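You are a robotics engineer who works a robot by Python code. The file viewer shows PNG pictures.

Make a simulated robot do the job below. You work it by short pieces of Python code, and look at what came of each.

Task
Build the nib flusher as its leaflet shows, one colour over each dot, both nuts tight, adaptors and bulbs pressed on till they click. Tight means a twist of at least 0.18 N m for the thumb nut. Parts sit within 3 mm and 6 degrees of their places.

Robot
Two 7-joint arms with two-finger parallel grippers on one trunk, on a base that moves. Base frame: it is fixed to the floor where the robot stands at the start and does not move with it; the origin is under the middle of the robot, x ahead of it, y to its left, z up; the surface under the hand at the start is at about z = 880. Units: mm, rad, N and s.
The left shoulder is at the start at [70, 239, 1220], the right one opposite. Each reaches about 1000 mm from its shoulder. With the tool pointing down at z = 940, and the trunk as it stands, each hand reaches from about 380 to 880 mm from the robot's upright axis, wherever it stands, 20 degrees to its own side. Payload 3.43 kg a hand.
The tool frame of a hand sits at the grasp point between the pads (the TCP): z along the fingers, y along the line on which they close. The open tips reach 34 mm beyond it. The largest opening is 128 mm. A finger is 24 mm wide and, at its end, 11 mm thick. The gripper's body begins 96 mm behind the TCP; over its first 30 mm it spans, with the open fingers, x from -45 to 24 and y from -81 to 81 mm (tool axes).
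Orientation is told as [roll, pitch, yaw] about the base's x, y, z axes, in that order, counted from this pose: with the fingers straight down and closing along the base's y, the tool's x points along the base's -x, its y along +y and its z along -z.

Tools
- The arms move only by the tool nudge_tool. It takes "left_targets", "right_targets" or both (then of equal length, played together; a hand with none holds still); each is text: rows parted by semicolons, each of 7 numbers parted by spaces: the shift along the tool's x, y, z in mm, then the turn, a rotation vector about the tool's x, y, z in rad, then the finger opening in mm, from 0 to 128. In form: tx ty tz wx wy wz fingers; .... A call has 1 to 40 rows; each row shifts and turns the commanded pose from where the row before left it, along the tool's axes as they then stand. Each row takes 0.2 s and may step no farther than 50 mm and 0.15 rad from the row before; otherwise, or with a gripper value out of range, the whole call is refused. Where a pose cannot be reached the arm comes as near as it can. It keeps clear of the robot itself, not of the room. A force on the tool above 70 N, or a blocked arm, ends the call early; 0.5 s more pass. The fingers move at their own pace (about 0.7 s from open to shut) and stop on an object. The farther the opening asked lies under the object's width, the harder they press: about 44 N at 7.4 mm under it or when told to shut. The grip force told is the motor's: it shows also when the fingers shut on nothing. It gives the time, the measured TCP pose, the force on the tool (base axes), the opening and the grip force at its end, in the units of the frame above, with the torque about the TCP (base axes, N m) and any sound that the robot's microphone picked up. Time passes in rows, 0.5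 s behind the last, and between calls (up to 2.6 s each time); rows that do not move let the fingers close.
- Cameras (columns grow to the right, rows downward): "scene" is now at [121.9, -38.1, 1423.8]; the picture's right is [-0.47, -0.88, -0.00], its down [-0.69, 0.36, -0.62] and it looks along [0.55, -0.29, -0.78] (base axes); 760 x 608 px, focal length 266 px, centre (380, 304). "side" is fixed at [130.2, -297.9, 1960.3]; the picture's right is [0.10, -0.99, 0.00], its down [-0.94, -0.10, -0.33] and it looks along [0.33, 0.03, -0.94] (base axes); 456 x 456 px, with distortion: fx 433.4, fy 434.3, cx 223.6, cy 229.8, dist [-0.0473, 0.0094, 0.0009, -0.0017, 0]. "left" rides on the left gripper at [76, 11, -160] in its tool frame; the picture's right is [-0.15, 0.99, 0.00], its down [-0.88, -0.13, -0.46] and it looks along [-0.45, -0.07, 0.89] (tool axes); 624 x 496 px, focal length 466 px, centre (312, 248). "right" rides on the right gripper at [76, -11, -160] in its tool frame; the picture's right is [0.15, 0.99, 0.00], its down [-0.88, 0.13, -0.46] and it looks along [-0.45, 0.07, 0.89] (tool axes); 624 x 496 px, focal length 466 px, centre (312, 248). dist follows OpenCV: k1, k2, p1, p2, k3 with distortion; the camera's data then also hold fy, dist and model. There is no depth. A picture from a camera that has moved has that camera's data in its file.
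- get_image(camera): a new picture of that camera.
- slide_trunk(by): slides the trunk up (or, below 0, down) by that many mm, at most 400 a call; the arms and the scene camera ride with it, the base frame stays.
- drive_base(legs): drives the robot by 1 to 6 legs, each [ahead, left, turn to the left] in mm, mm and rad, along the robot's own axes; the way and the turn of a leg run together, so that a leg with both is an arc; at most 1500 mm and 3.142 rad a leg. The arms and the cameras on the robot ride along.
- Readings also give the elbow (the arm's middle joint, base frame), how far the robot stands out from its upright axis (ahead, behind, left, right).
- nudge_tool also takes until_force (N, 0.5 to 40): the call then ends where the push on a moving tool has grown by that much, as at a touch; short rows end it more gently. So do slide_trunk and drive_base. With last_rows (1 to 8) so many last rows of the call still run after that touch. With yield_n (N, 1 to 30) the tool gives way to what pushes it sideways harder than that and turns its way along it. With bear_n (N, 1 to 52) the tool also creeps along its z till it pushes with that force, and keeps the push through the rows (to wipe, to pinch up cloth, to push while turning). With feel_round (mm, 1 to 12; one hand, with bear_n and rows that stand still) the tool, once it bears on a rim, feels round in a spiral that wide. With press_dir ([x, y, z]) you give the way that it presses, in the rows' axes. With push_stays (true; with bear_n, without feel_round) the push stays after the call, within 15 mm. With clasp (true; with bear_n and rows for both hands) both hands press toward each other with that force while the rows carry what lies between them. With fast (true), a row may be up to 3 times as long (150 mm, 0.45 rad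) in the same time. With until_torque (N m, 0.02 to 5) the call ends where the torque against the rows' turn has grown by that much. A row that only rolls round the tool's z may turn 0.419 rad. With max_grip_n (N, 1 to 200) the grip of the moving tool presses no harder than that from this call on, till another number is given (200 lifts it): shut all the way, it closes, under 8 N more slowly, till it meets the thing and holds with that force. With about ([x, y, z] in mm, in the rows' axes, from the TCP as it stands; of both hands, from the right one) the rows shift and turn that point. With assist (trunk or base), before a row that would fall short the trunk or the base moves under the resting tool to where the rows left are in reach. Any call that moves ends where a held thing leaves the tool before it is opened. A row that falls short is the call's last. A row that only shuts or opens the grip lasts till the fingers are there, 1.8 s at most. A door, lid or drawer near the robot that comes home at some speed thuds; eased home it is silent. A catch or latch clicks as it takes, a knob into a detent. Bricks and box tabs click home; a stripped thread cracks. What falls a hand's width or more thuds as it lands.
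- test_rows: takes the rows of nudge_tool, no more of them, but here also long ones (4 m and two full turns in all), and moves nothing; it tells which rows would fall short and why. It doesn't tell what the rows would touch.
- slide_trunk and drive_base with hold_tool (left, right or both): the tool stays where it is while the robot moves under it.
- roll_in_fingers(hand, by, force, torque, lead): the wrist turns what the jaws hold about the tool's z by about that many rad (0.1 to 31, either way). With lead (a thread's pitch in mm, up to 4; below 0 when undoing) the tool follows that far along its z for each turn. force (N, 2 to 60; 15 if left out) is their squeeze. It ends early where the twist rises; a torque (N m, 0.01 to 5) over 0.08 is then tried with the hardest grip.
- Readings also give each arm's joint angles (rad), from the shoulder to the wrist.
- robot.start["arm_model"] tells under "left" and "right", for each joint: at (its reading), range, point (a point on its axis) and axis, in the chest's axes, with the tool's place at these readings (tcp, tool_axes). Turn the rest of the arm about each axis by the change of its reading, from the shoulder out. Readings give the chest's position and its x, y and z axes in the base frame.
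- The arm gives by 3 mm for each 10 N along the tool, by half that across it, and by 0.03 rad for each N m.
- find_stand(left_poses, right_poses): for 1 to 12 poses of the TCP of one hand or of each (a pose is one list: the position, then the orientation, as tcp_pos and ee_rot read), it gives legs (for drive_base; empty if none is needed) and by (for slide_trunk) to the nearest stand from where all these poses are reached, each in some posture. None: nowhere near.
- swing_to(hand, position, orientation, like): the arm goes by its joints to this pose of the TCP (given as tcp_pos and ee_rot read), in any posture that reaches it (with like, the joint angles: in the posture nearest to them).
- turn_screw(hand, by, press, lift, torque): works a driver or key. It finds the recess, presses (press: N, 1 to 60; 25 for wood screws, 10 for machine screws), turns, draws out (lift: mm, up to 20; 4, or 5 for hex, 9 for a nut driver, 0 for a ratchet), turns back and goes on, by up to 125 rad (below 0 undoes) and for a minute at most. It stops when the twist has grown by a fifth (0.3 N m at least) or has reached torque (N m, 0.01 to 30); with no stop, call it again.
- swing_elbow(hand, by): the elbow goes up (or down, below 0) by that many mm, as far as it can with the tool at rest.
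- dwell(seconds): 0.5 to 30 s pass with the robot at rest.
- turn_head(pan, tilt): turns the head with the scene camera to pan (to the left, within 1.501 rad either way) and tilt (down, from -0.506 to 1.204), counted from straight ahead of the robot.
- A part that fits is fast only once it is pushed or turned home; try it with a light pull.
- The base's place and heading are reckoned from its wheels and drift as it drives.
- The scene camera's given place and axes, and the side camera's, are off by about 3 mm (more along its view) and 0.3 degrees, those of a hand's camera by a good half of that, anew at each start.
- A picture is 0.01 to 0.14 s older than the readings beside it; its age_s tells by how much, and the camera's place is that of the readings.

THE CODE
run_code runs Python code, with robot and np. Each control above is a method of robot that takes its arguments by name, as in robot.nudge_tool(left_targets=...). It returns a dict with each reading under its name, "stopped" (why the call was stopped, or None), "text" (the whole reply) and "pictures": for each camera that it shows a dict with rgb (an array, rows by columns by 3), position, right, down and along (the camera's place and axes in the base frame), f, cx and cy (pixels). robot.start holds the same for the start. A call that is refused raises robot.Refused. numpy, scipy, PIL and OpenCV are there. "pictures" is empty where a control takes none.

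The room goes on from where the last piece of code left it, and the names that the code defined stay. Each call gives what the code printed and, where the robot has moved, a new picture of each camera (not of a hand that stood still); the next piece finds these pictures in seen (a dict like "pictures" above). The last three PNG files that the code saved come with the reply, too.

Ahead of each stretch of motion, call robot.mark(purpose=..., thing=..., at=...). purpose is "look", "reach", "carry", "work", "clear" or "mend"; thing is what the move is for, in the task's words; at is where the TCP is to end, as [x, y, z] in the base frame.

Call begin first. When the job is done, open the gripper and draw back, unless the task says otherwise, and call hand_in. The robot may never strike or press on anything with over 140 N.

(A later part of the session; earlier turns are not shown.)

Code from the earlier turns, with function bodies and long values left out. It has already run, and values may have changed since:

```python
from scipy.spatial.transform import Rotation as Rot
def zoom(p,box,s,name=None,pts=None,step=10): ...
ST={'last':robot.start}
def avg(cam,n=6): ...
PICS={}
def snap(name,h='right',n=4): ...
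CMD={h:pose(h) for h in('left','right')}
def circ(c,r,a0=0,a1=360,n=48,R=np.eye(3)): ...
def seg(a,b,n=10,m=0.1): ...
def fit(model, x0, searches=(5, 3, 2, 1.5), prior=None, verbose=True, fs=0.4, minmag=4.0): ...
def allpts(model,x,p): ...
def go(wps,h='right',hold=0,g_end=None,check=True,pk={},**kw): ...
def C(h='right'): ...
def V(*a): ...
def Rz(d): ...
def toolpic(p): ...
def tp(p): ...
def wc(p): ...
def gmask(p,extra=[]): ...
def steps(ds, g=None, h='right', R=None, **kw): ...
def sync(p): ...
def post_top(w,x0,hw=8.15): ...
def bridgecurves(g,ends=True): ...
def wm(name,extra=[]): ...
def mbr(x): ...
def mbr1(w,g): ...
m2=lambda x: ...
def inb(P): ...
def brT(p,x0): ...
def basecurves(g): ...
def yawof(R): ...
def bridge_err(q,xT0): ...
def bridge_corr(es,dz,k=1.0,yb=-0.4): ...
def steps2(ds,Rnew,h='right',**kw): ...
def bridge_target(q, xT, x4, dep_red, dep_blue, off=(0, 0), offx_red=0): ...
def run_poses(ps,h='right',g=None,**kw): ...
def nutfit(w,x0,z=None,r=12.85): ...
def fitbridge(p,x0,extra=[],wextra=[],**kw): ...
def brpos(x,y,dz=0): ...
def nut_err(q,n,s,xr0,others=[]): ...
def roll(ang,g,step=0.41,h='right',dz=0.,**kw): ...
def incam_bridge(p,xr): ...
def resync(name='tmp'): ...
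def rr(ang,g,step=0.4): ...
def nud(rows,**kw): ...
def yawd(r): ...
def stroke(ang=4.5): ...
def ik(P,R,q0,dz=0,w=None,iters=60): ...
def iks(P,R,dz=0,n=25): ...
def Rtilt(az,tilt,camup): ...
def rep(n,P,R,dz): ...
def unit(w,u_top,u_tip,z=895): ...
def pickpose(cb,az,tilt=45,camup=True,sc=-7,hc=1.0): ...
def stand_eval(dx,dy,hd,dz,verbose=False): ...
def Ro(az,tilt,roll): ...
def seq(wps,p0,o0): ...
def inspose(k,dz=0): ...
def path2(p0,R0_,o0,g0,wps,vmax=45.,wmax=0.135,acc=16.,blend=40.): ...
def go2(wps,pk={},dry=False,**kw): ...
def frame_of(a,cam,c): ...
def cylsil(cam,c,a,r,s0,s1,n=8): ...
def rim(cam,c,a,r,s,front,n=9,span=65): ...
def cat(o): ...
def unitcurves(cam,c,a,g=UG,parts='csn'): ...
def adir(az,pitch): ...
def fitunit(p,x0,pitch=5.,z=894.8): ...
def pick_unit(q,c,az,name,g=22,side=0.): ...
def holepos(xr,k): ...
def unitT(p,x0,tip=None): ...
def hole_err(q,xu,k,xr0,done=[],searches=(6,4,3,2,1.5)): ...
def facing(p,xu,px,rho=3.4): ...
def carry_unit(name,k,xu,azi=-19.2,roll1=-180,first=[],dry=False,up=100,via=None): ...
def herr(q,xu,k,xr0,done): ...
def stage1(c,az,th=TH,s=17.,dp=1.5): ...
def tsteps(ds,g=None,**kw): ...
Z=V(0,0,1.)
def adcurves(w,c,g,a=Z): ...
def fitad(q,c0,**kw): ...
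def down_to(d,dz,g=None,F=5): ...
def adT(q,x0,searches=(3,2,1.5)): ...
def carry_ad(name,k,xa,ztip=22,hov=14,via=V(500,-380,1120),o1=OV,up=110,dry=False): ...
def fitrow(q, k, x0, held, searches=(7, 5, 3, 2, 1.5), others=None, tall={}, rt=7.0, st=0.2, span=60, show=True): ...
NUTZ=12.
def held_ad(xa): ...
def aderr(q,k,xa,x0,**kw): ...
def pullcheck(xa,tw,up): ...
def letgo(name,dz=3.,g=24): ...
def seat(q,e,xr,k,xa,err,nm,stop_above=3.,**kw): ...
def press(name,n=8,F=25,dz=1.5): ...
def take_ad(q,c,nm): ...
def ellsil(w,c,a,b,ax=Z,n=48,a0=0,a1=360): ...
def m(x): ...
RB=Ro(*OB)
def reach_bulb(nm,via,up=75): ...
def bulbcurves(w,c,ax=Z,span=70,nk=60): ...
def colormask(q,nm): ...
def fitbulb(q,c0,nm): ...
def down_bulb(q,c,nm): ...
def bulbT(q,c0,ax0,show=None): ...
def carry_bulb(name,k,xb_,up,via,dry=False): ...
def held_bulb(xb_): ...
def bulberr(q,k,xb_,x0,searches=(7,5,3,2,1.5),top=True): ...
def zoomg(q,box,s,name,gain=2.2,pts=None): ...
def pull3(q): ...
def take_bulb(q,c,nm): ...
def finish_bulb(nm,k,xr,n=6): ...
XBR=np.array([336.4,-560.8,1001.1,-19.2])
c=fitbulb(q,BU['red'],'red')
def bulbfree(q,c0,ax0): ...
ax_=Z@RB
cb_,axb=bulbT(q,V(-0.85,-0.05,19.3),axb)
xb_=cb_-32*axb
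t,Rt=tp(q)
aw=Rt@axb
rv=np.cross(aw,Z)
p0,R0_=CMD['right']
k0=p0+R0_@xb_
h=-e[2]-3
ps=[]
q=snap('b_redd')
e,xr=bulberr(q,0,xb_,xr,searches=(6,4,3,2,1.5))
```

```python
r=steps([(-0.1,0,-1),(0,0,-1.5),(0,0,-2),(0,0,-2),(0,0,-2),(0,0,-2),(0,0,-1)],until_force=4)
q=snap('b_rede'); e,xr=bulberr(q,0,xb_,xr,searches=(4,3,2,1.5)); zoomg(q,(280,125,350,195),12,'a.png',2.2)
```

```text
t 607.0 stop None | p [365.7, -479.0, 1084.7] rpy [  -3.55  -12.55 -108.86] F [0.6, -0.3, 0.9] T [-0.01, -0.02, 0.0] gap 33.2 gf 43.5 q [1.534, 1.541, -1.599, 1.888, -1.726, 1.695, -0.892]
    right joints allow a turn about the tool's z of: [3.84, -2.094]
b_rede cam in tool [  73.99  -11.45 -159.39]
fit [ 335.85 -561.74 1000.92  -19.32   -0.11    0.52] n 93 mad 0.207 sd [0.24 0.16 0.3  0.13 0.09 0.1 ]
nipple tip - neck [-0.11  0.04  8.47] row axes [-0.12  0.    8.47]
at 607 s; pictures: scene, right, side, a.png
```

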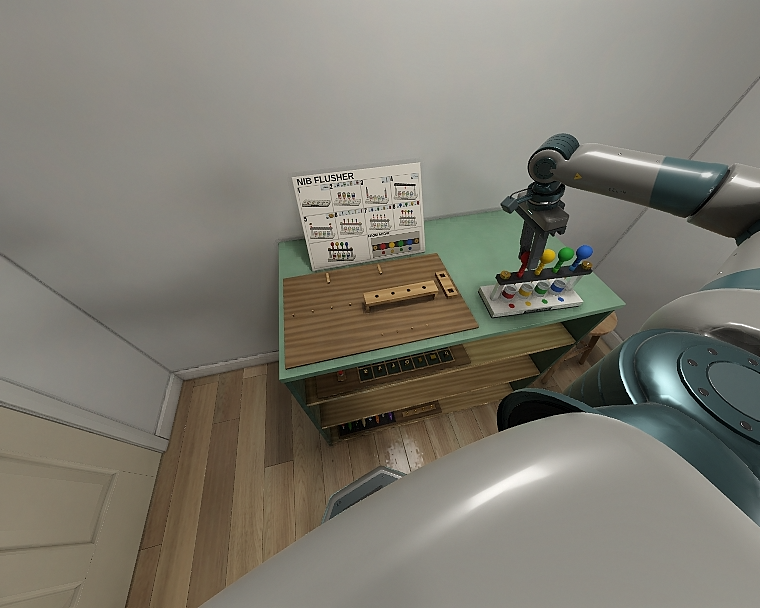

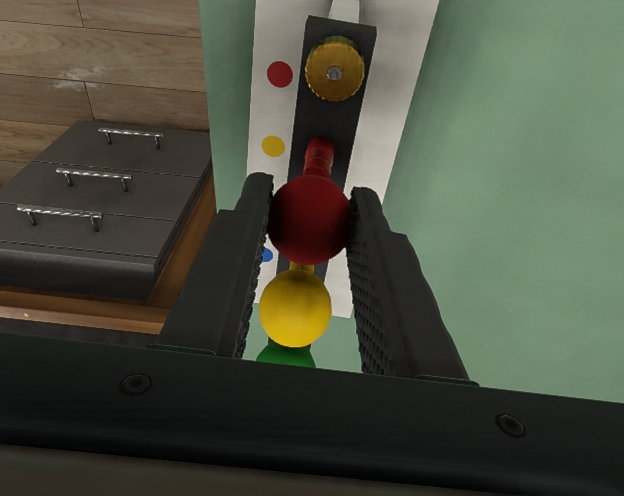

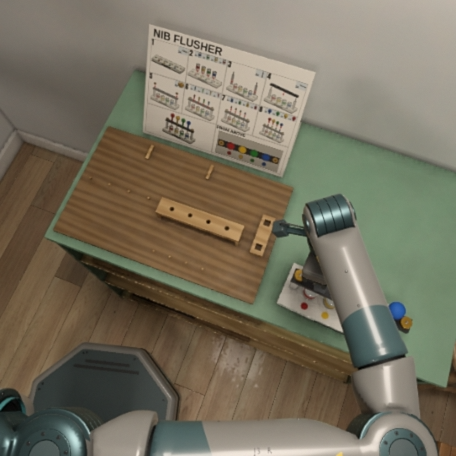

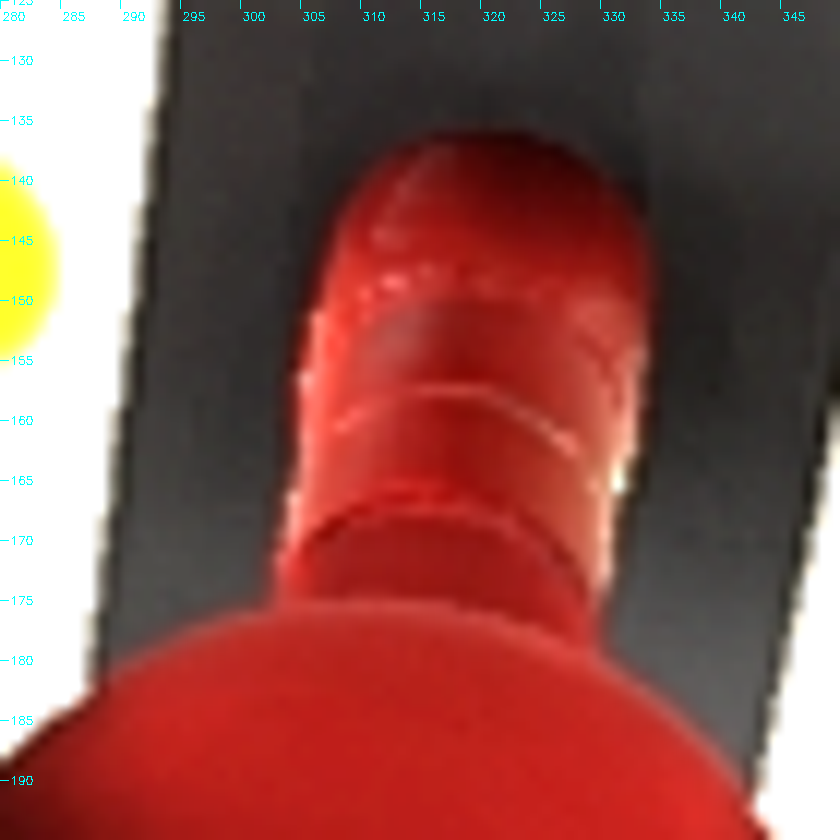

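```python
def pull3(q): return steps([(0,0,10.7*f) for f in(0.4,0.35,0.17,0.08)])
heard=finish_bulb('red',0,xr)
```

```text
t 608.6 stop None | p [364.6, -478.3, 1082.7] rpy [  -3.38  -12.89 -108.92] F [-1.4, -1.8, 17.5] T [-0.18, 0.09, 0.01] gap 33.2 gf 43.5 q [1.525, 1.538, -1.599, 1.885, -1.735, 1.688, -0.888]
    right joints allow a turn about the tool's z of: [3.84, -2.094] | heard: snap
b_redf cam in tool [  75.02  -10.86 -160.12]
fit [ 335.19 -561.76 1001.11  -19.22   -0.      0.7 ] n 93 mad 0.197 sd [0.2  0.13 0.23 0.11 0.08 0.1 ]
nipple tip - neck [-0.45 -0.35  9.76] row axes [-0.31 -0.48  9.76]
t 609.8 stop None | p [363.1, -479.5, 1087.0] rpy [  -3.61  -12.61 -108.8 ] F [-0.1, -0.5, -0.2] T [-0.01, -0.02, -0.01] gap 33.2 gf 44.4 q [1.529, 1.541, -1.588, 1.887, -1.723, 1.7, -0.895]
    right joints allow a turn about the tool's z of: [3.84, -2.094]
b_redg cam in tool [  75.97   -9.53 -159.96]
[ 0.22 -0.19  3.35]
at 610 s; pictures: scene, side, a.png
```

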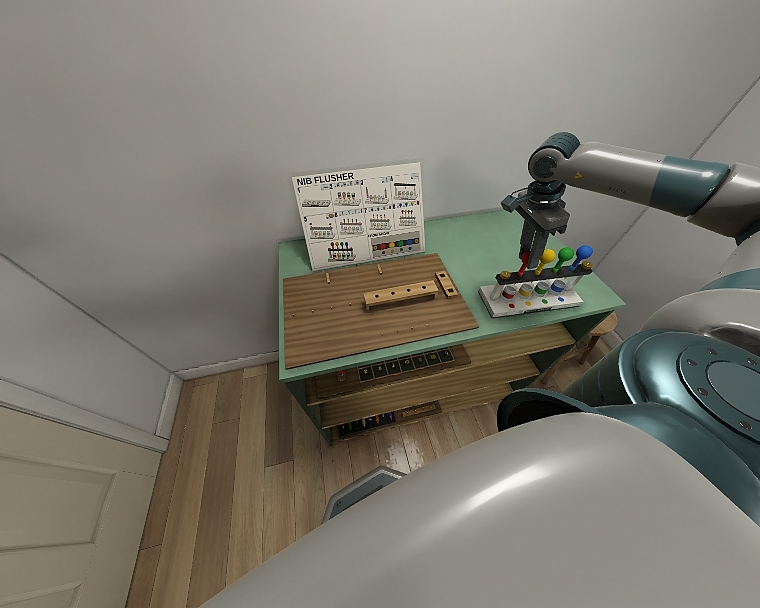

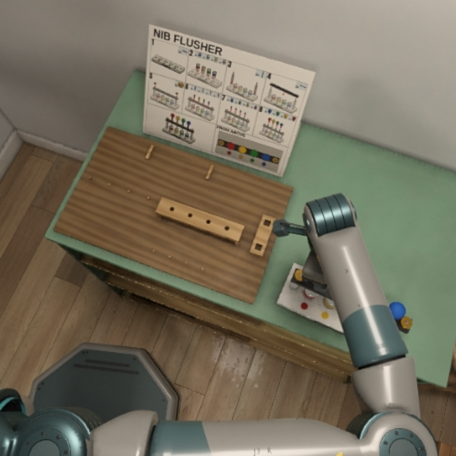

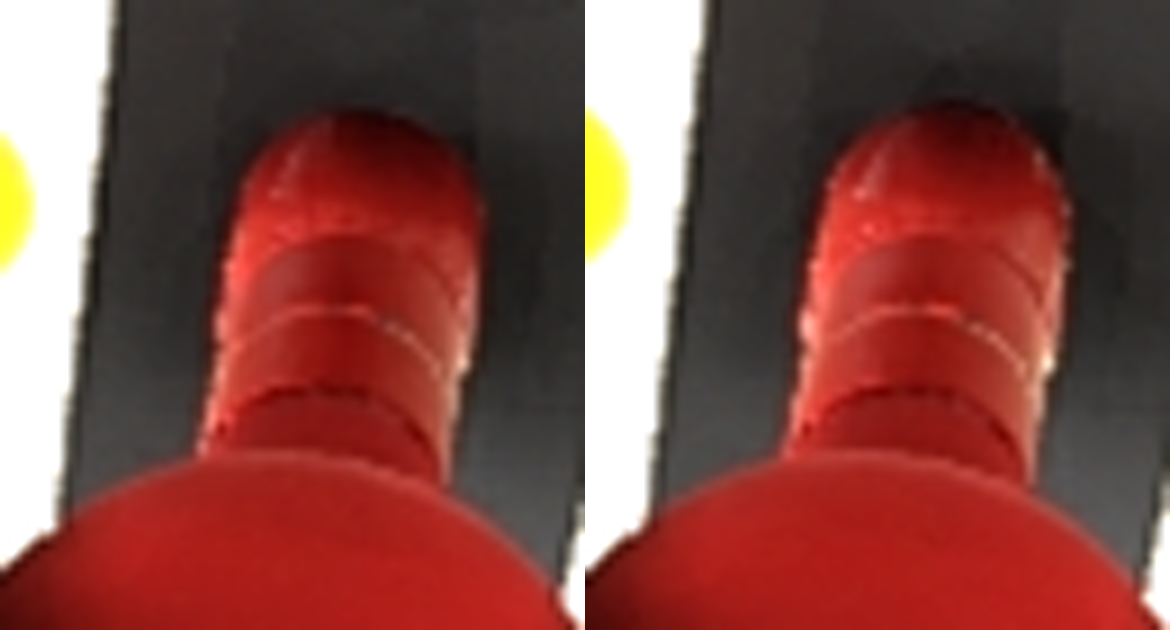

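```python
r=letgo('red bulb',3.8,g=50)
q=snap('b_redh'); zoomg(q,(240,110,390,350),3,'b.png',gain=1.6); sync(q)
Pend=C()+V(0,0,135)+25*adir(70.8,0)
robot.mark(purpose='clear',thing='nib flusher',at=Pend.tolist())
go([(C()+V(0,0,55),CMD['right'][1],50),(Pend,RB,100)])
q=snap('final',n=8); zoom(q,(180,0,460,370),3,'a.png',step=20)
```

```text
t 610.9 stop None | p [366.3, -479.8, 1083.8] rpy [  -3.61  -12.61 -108.8 ] F [0.4, -0.3, -0.9] T [0.01, -0.01, 0.01] gap 49.9 gf 0.0 q [1.524, 1.539, -1.592, 1.883, -1.726, 1.693, -0.894]
    right joints allow a turn about the tool's z of: [3.84, -2.094]
b_redh cam in tool [  74.65  -11.73 -159.83]
t 612.8 stop None | p [375.1, -453.8, 1216.9] rpy [  -0.29  -11.92 -109.38] F [0.3, 0.0, 0.4] T [0.0, 0.02, 0.01] gap 100.7 gf 0.0 q [1.672, 1.494, -1.37, 1.92, -1.618, 1.997, -0.845]
    right joints allow a turn about the tool's z of: [3.84, -2.094]
final cam in tool [  76.06  -11.99 -160.  ]
at 613 s; pictures: scene, right, side, b.png, a.png
```

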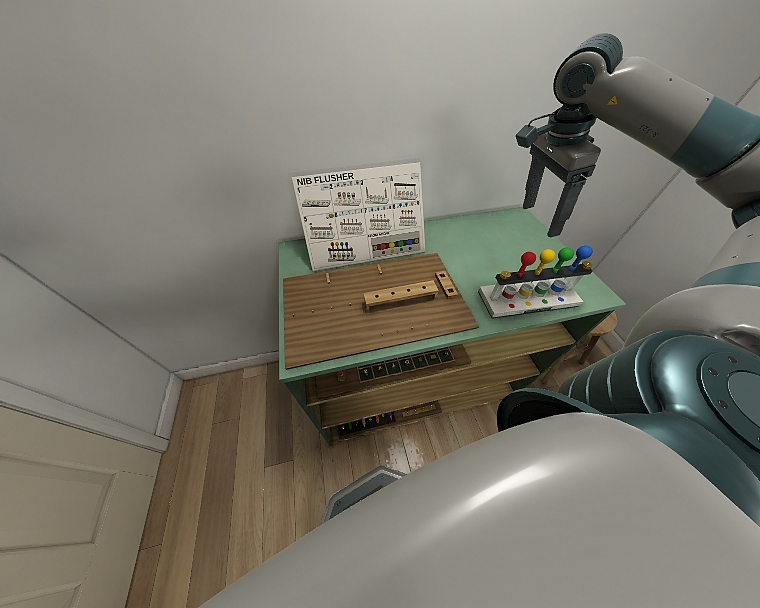

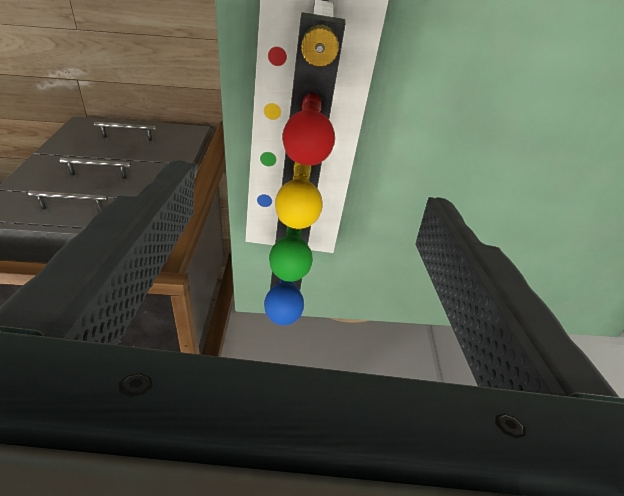

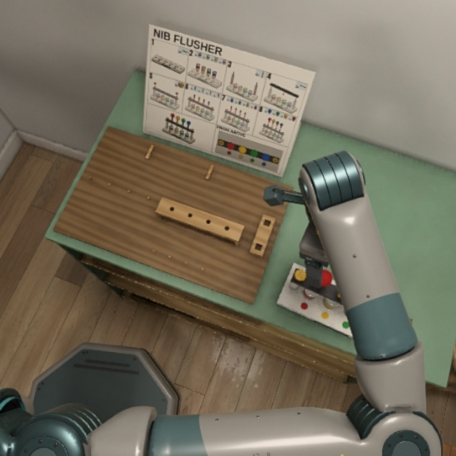

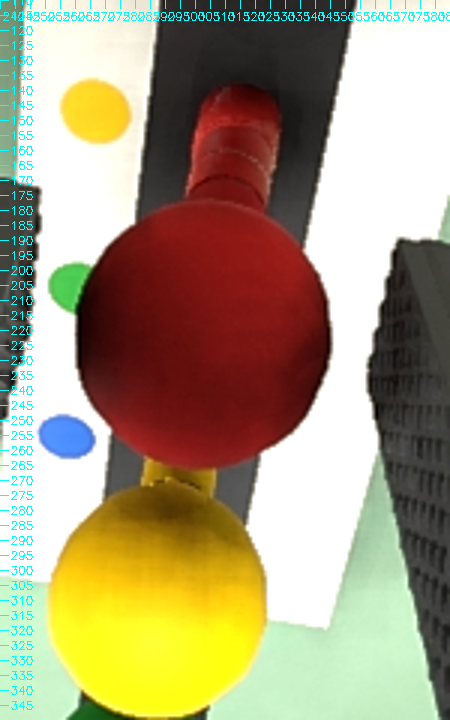

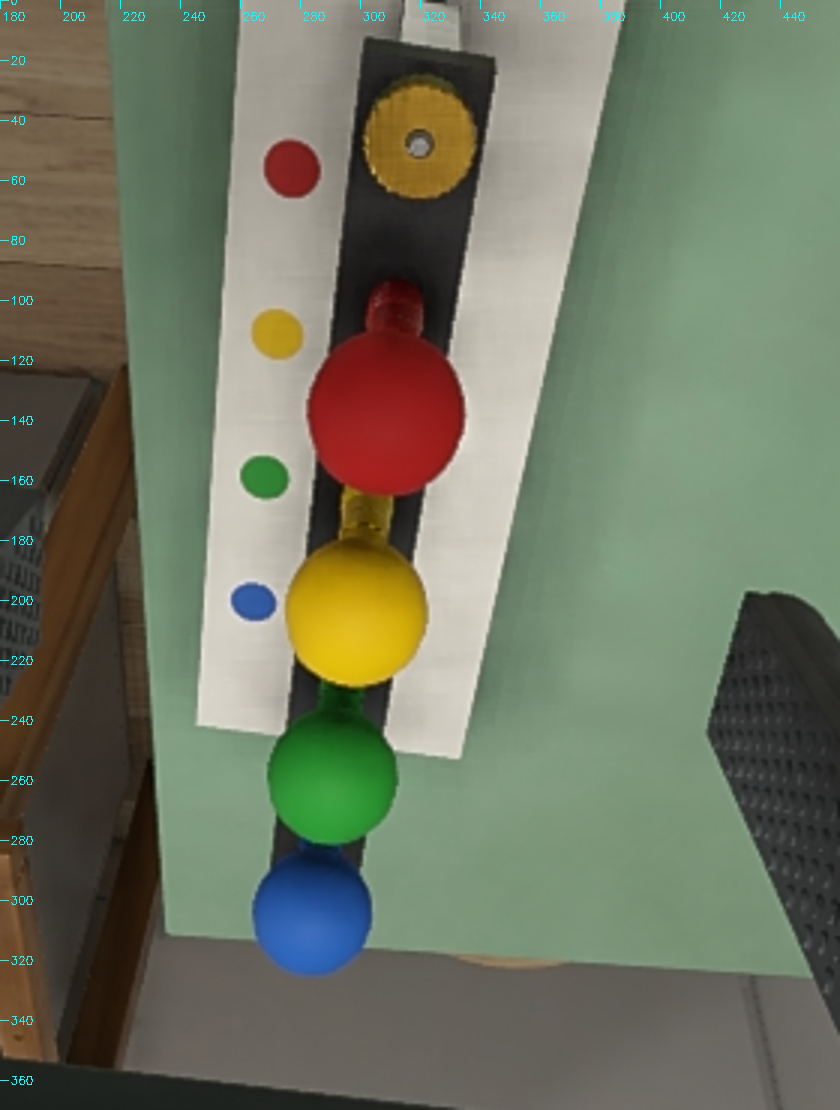

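```python
w=wc(q); w['mask']=gmask(q)
def m(x):
    xr=x[:4]; R=Rz(xr[3]); o=[]
    for sg in(1,-1): o.append(seg(brpos(xr,138)+sg*16*R[:,0],brpos(xr,70)+sg*16*R[:,0],16))
    o.append(circ(brpos(xr,125)+NUTZ*Z,13,n=24)); o.append(rim(w,holepos(xr,0),Z,7.0,0.2,True,9,70))
    for sg in(1,-1): o.append(seg(brpos(xr,-20)+sg*16*R[:,0],brpos(xr,-30)+sg*16*R[:,0],3))
    for k in range(4): o.append(ellsil(w,holepos(xr,k)+V(x[4+2*k],x[5+2*k],64),17.92,19.73,n=36))
    return [(w,cat(o),0)]
x=fit(m,np.r_[XBR,np.zeros(8)],searches=(5,3,2,1.5),prior=lambda x:np.array([(x[2]-1001.1)/0.7,(x[3]+19.2)/0.1]),minmag=3)
print('bulb centre minus hole axis, mm:',x[4:].reshape(4,2).round(1))
zoom(w,(220,0,400,340),3,'a.png',allpts(m,x,w),step=20)
s=avg('scene',8); zoom(s,(465,230,610,325),8,'b.png',step=20)
zoom(s,(288,158,432,275),8,'c.png',step=20)
```

```text
fit [ 334.89 -560.03  999.11  -19.2     0.18   -0.27   -0.13   -0.58   -0.47   -1.24   -0.55   -0.89] n 199 mad 0.175 sd [0.07 0.16 0.37 0.03 0.08 0.14 0.09 0.18 0.12 0.25 0.16 0.32]
bulb centre minus hole axis, mm: [[ 0.2 -0.3]
 [-0.1 -0.6]
 [-0.5 -1.2]
 [-0.5 -0.9]]
at 613 s; pictures: a.png, b.png, c.png
```

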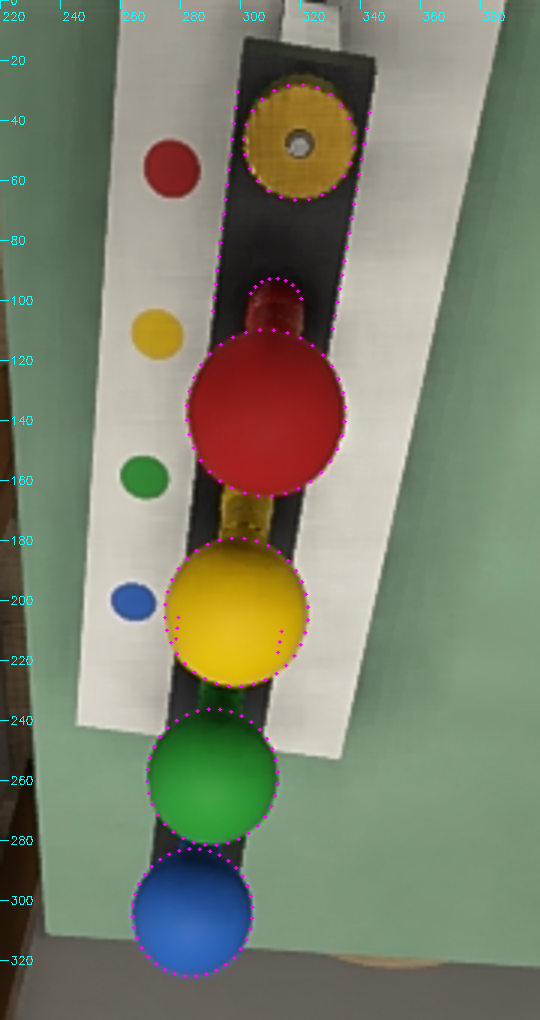

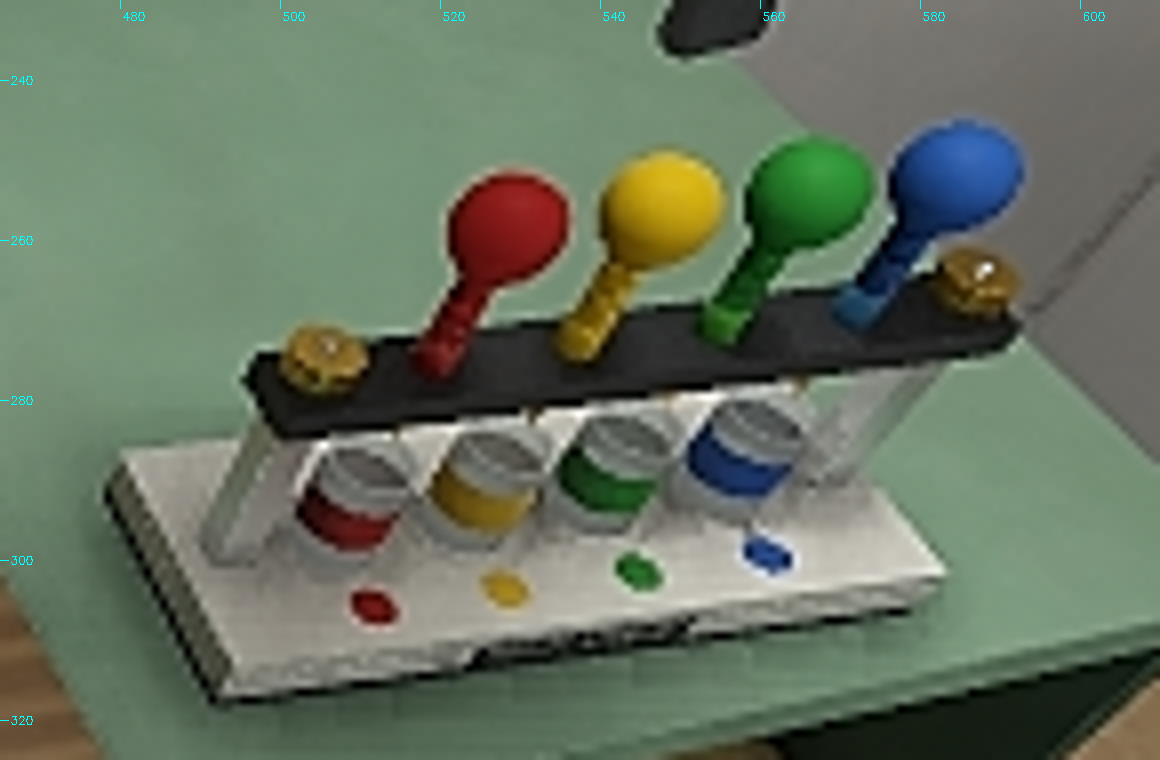

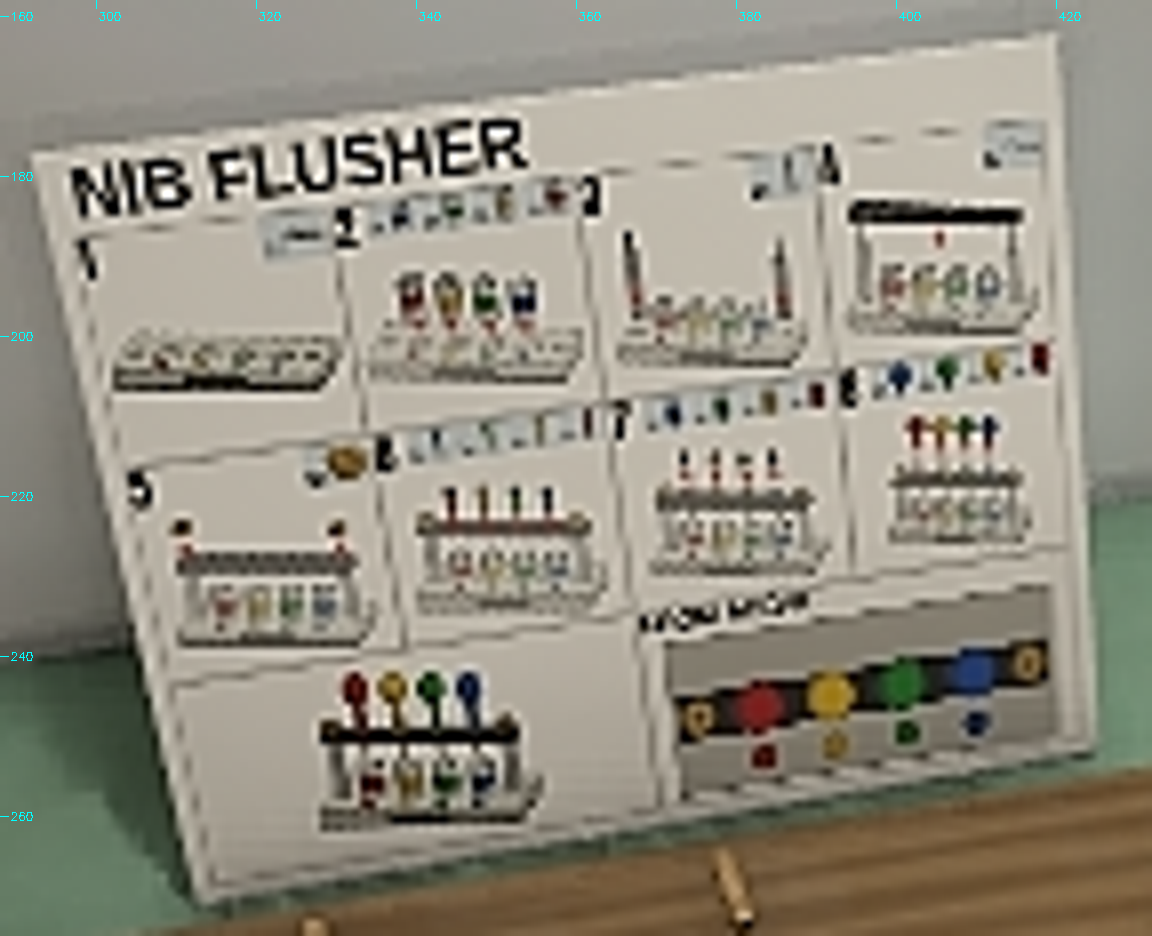

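Request:
hand_in()

```text
Handed in.
```

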